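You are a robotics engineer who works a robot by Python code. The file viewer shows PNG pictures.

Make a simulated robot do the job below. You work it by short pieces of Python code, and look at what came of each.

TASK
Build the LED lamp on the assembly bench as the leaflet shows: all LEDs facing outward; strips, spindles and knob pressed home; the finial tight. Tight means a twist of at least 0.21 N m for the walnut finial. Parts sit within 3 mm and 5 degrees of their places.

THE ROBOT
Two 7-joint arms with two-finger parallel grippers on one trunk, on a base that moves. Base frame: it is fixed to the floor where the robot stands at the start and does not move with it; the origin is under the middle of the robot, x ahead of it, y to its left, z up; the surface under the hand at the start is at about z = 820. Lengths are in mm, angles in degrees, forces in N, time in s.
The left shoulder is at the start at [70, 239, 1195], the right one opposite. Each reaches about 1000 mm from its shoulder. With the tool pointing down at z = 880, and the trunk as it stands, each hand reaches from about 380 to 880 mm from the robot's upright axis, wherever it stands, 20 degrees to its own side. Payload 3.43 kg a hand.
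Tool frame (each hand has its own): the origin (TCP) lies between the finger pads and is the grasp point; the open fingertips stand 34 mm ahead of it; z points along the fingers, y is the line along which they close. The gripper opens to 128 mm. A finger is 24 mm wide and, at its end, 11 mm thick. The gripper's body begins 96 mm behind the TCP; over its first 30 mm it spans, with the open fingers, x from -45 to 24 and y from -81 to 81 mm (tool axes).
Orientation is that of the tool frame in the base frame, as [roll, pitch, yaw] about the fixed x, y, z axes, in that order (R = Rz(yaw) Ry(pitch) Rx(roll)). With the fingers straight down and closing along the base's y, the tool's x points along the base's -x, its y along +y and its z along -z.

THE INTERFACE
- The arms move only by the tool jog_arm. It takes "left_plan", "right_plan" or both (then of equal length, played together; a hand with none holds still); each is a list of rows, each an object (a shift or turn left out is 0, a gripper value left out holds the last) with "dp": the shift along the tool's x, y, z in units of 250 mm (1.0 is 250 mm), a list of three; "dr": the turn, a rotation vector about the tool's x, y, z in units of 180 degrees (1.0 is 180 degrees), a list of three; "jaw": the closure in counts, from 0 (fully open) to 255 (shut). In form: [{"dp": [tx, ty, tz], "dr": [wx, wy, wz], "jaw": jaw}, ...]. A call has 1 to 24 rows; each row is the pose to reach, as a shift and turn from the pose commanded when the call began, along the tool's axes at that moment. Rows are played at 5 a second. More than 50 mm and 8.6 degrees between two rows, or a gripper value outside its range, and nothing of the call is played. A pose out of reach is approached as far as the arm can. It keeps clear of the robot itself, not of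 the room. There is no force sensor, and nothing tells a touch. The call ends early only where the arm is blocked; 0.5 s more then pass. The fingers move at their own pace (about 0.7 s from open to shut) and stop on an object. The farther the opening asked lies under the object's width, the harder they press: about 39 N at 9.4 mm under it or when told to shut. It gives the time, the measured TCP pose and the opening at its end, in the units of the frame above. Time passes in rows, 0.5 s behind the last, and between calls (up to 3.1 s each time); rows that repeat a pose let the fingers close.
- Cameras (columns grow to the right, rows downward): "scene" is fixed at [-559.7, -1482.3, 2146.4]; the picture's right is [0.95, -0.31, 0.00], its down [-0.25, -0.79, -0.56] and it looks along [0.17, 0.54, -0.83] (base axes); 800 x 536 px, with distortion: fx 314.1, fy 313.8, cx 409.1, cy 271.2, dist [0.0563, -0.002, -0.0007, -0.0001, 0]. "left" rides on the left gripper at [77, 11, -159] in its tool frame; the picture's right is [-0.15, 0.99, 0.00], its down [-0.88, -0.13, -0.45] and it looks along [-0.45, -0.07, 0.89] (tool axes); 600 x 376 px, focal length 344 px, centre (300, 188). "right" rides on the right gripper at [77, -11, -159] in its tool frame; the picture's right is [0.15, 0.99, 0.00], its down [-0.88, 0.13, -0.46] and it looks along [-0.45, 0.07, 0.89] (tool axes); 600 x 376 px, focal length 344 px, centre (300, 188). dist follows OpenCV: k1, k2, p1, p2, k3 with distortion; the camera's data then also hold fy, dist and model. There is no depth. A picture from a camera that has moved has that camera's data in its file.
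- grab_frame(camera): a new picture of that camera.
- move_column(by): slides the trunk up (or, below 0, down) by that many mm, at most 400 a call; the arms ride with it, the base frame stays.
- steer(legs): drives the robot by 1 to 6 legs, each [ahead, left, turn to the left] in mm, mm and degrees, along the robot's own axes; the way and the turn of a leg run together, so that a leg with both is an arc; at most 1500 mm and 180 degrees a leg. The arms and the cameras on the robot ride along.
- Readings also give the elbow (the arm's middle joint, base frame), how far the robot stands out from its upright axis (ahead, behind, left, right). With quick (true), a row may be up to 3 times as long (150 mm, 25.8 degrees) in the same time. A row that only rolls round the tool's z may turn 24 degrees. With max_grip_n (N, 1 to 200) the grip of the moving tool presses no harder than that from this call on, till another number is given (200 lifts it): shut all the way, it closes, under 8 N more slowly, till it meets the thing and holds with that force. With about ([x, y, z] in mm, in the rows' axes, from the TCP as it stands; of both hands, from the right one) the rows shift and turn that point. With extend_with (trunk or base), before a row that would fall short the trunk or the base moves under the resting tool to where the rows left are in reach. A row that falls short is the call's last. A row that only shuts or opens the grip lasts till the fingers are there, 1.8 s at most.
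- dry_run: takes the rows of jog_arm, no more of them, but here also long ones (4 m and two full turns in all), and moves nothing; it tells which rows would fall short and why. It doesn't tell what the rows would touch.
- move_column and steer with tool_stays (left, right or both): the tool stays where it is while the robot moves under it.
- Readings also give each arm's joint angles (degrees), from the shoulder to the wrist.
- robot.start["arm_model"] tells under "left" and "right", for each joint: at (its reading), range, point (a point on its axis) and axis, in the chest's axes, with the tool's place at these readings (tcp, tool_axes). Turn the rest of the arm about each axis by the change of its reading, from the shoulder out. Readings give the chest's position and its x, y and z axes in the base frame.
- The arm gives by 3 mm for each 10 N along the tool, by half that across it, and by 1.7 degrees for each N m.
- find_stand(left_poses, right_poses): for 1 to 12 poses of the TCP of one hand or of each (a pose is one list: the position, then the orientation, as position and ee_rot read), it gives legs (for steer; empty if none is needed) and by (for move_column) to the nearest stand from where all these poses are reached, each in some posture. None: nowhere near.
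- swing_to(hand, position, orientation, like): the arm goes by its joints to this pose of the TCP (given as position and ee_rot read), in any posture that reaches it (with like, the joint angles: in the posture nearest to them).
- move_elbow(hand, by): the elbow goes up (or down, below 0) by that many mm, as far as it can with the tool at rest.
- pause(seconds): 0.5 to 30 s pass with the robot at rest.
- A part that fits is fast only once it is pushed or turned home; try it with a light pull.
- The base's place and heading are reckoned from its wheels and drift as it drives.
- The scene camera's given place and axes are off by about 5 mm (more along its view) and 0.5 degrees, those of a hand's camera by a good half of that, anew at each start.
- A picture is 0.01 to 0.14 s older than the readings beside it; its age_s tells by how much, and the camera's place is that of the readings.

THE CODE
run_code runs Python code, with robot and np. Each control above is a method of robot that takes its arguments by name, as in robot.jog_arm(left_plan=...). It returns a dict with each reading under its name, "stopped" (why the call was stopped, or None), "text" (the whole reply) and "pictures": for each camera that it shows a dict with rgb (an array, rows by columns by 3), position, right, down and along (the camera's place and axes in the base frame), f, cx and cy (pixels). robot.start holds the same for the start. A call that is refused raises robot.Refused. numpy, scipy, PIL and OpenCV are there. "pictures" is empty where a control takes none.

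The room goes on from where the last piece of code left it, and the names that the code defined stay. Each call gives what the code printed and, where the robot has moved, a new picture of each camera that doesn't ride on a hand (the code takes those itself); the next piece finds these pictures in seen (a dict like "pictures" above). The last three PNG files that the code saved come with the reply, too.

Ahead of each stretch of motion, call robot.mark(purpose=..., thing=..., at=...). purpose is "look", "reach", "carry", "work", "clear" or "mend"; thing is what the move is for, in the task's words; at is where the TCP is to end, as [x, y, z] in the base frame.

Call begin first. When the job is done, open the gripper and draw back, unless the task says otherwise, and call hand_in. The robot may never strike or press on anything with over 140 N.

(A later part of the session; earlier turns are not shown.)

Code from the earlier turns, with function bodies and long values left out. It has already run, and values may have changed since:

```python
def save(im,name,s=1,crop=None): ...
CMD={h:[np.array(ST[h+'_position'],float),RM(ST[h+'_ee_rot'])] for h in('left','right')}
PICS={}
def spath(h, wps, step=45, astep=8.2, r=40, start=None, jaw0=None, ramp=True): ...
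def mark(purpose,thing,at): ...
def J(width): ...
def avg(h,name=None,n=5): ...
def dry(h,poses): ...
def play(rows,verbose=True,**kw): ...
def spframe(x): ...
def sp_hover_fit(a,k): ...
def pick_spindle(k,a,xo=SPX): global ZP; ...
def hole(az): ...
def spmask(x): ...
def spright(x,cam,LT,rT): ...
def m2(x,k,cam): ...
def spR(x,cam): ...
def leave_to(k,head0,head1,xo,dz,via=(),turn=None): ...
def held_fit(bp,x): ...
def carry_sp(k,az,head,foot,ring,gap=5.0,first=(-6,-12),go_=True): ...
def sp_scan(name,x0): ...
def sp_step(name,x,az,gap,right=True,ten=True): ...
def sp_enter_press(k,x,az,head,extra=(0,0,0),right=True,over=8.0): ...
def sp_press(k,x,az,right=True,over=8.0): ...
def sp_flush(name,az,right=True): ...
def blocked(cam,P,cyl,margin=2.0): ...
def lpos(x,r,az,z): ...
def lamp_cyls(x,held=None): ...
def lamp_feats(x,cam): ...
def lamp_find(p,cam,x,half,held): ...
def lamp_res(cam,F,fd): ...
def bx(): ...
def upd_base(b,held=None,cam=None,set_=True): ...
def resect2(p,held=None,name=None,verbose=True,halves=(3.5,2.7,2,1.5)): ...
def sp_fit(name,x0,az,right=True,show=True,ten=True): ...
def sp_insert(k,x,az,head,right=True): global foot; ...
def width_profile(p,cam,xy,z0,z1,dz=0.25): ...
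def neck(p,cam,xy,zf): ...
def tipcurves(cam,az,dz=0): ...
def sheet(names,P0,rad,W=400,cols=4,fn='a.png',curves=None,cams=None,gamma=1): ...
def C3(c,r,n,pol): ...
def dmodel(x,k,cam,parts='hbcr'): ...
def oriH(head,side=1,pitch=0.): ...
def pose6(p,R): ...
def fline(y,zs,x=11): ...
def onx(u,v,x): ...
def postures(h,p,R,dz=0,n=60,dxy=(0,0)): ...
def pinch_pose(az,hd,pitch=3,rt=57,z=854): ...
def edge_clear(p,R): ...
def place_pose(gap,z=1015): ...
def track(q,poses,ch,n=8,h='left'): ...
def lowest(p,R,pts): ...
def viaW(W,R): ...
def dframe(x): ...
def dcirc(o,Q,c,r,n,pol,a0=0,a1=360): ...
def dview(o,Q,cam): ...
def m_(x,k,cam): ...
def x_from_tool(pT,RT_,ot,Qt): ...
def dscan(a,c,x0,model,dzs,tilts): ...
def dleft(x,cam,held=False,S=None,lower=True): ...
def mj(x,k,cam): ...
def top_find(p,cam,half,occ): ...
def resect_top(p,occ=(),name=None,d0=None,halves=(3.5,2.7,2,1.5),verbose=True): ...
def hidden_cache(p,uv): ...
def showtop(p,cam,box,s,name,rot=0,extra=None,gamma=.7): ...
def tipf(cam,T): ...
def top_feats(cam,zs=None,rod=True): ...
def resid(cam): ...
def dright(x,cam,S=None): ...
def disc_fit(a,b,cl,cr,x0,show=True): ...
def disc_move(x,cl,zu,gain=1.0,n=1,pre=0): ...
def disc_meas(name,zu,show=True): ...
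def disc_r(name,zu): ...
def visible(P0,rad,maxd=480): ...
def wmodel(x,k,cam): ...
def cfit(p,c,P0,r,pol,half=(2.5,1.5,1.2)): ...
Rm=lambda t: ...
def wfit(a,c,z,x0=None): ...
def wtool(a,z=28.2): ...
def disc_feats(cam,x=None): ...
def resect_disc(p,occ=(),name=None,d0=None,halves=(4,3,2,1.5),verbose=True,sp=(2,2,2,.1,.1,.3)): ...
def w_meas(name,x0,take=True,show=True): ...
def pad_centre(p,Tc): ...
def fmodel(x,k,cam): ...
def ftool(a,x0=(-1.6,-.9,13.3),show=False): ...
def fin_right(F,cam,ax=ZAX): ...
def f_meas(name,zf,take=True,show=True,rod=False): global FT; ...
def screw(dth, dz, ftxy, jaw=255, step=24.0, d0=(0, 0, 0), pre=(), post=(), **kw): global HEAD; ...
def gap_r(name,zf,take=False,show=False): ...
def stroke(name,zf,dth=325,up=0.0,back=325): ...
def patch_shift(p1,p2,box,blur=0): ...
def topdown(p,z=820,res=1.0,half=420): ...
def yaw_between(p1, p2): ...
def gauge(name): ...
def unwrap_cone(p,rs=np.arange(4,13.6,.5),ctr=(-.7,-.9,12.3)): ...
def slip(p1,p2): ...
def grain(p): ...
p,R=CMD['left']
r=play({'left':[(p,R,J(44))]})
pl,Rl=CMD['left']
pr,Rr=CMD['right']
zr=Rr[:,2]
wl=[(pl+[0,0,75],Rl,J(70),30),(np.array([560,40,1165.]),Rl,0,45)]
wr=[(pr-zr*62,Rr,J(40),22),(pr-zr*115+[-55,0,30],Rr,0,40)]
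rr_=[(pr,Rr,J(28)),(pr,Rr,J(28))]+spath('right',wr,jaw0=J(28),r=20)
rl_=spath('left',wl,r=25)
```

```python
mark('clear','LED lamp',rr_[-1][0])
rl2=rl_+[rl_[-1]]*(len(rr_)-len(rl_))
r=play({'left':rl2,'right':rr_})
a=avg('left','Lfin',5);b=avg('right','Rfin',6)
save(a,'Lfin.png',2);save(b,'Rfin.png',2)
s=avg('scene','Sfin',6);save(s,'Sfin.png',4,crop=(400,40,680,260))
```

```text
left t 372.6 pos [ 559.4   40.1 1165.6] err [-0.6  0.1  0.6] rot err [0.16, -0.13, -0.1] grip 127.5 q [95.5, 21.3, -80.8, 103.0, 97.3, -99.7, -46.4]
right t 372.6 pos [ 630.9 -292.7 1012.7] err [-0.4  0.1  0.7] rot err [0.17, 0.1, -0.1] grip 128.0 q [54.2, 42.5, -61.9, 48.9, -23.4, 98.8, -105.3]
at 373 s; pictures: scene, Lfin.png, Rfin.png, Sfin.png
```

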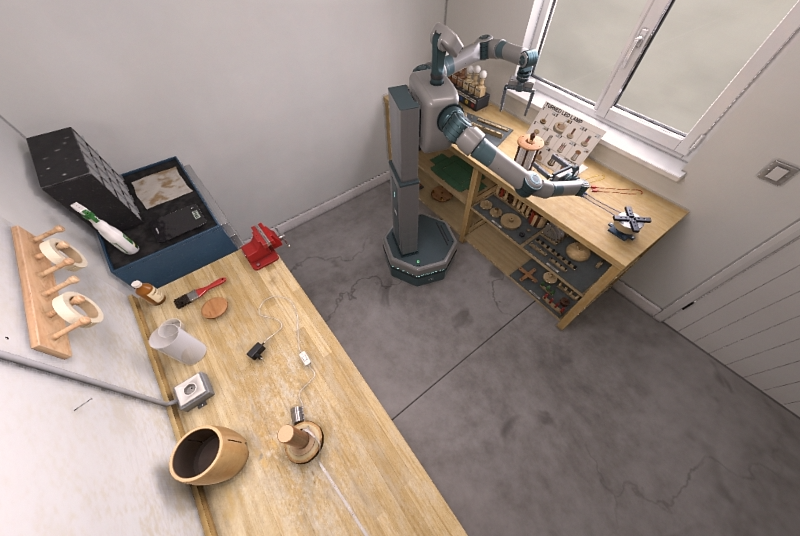

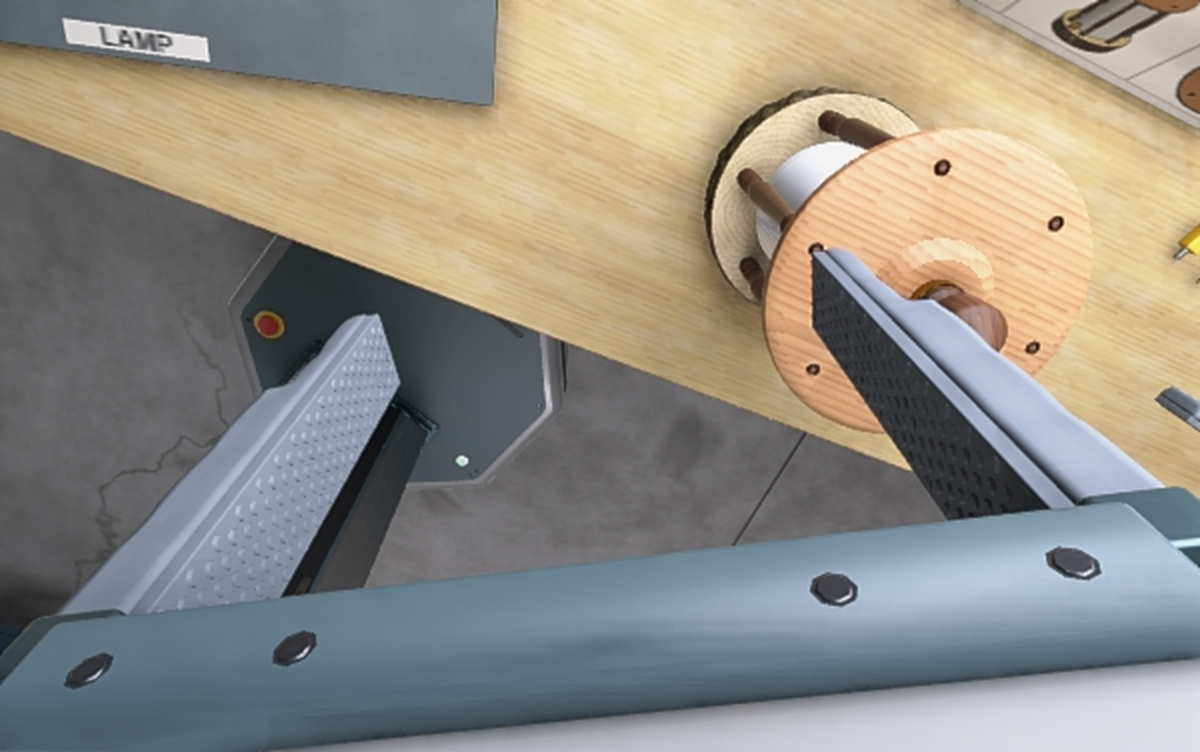

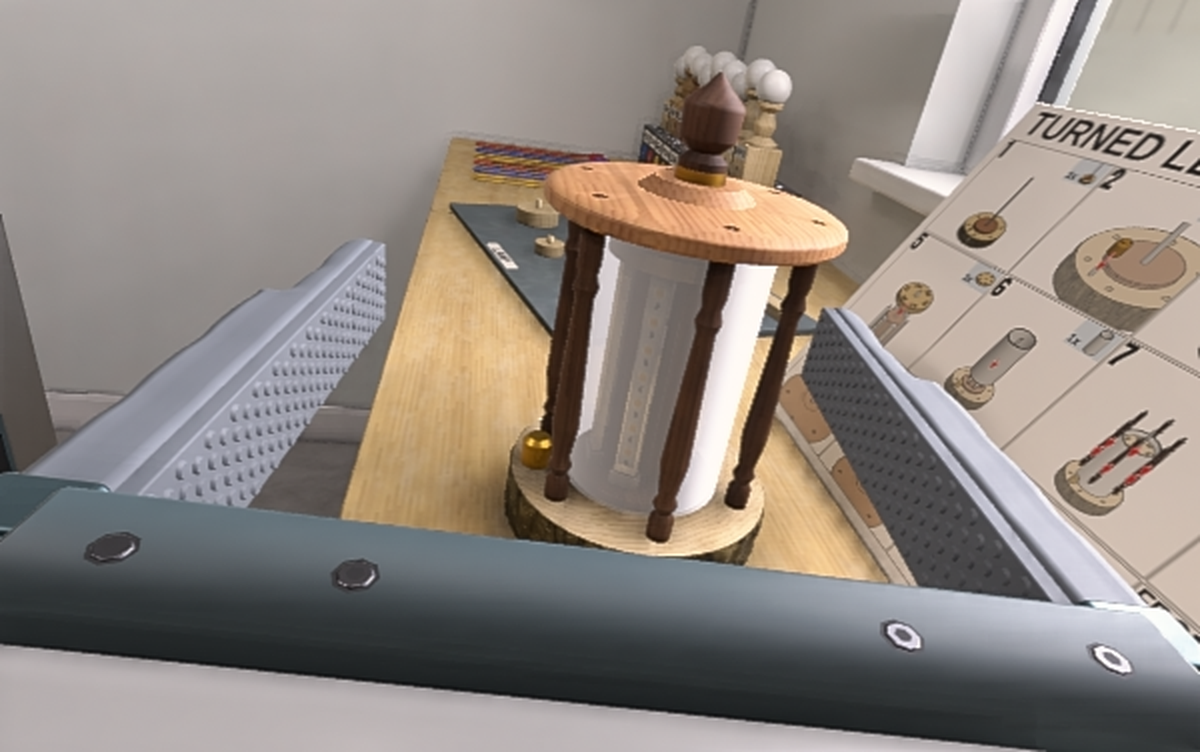

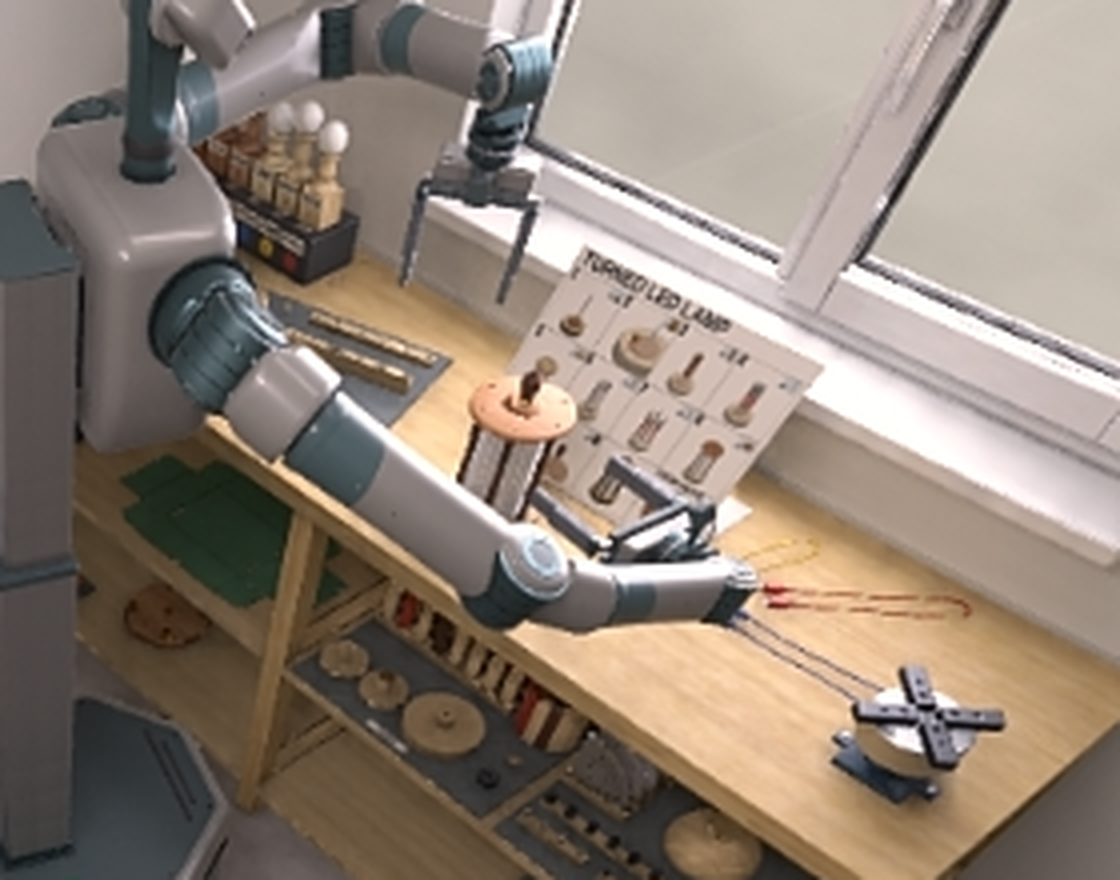

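```python
s0=robot.start['pictures']['scene']
A=s0['rgb'];B=s['rgb']
c=(400,40,700,300)
I=np.hstack([A[c[1]:c[3],c[0]:c[2]],B[c[1]:c[3],c[0]:c[2]]])
save(I,'cmp.png',3)
import cv2
Af=cv2.GaussianBlur(A.astype(np.float32),(0,0),1);Bf=cv2.GaussianBlur(B.astype(np.float32),(0,0),1)
g=np.median(Af/np.maximum(Bf,1),axis=(0,1));D=np.abs(Af-Bf*g).max(2)
save(np.clip(D*4,0,255).astype(np.uint8),'diff.png',1.6)
save(b,'Rz.png',5,crop=(240,25,440,290))
```

```text
at 373 s; pictures: cmp.png, diff.png, Rz.png
```

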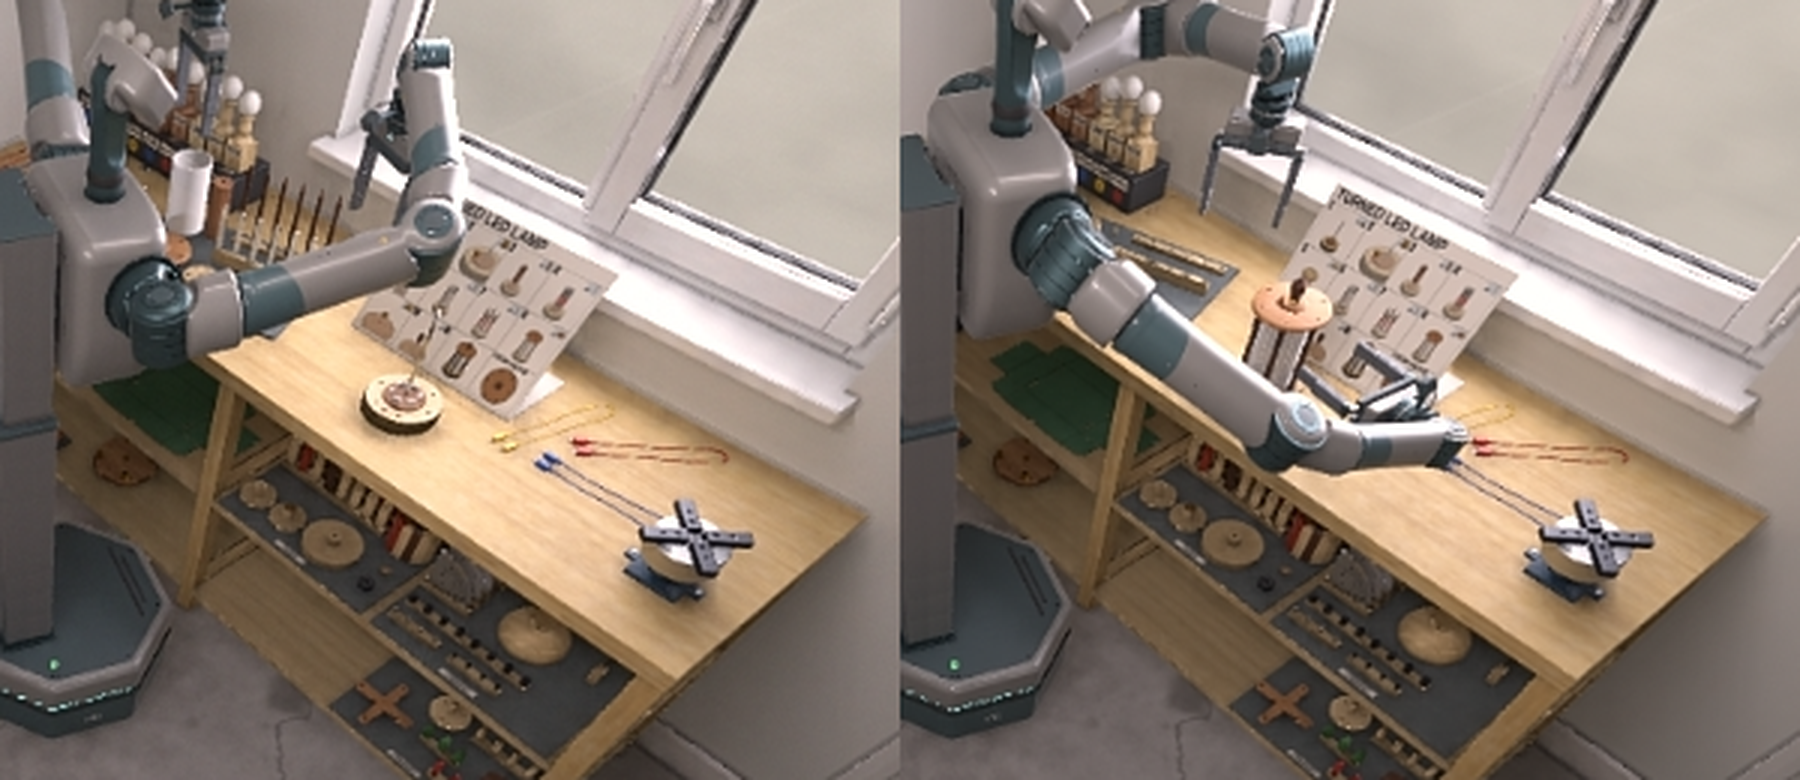

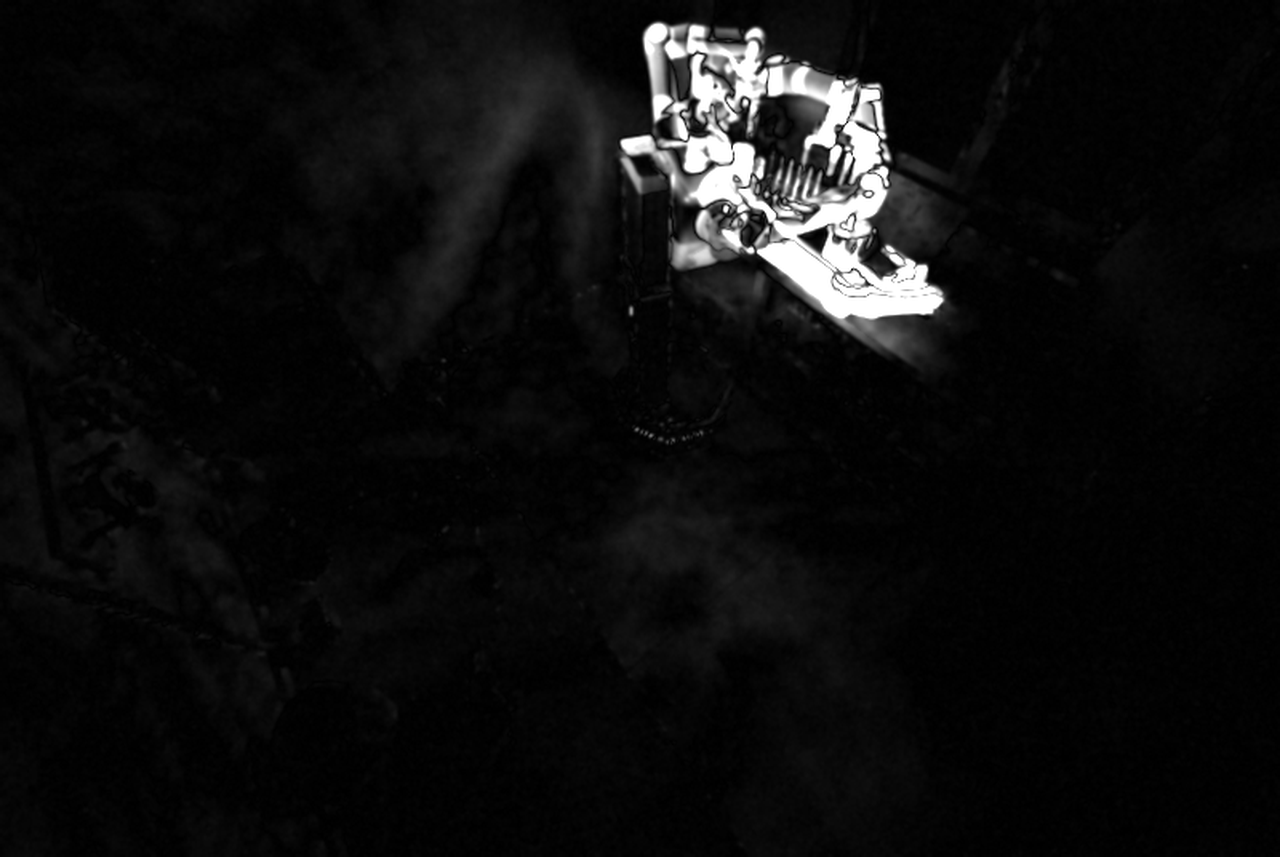

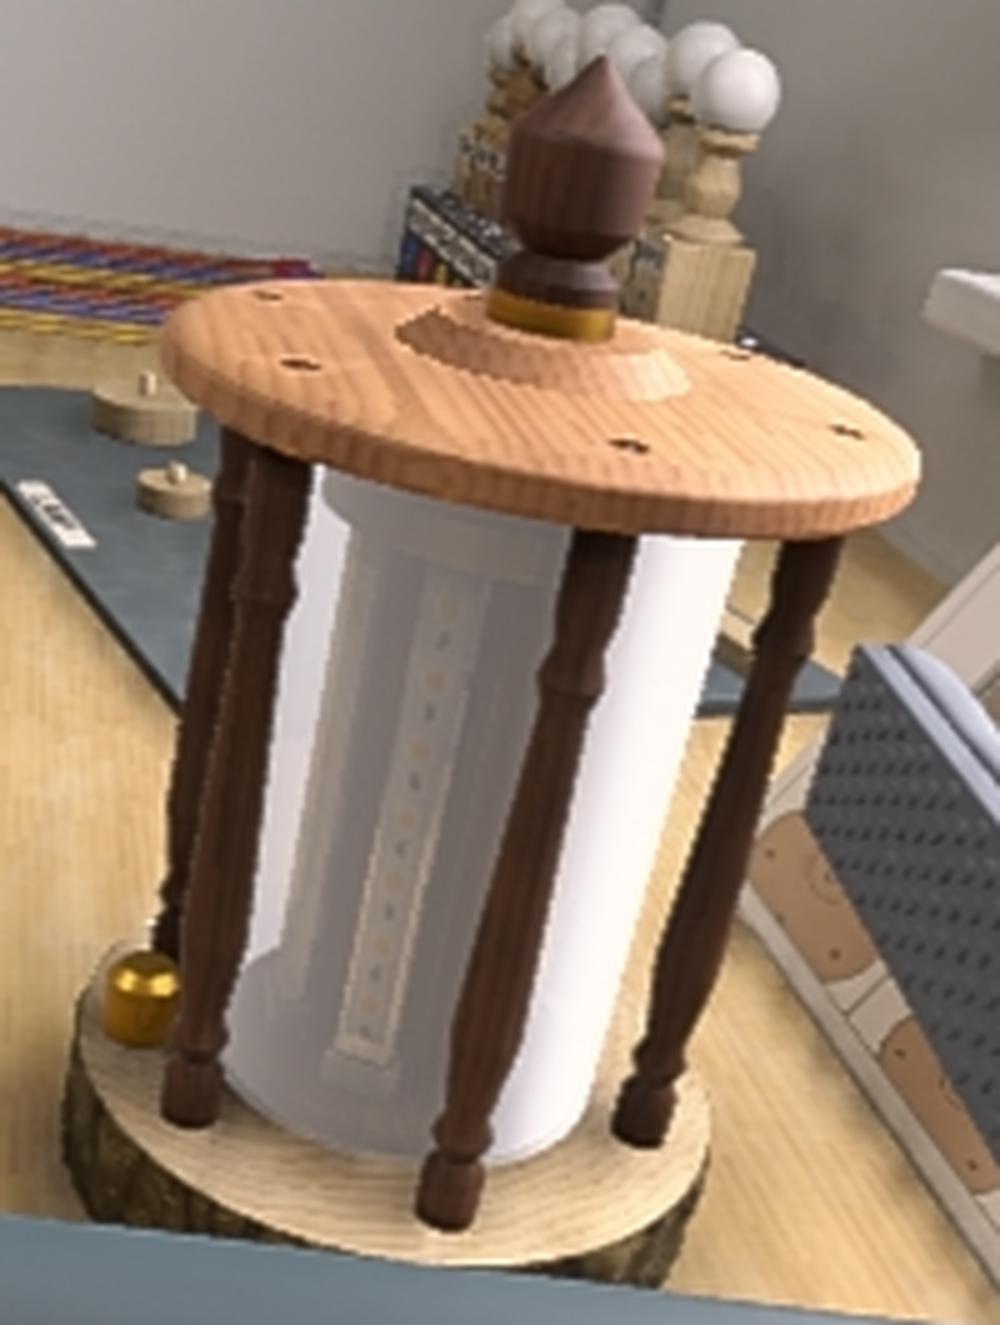

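Request:
hand_in()

```text
Handed in.
```

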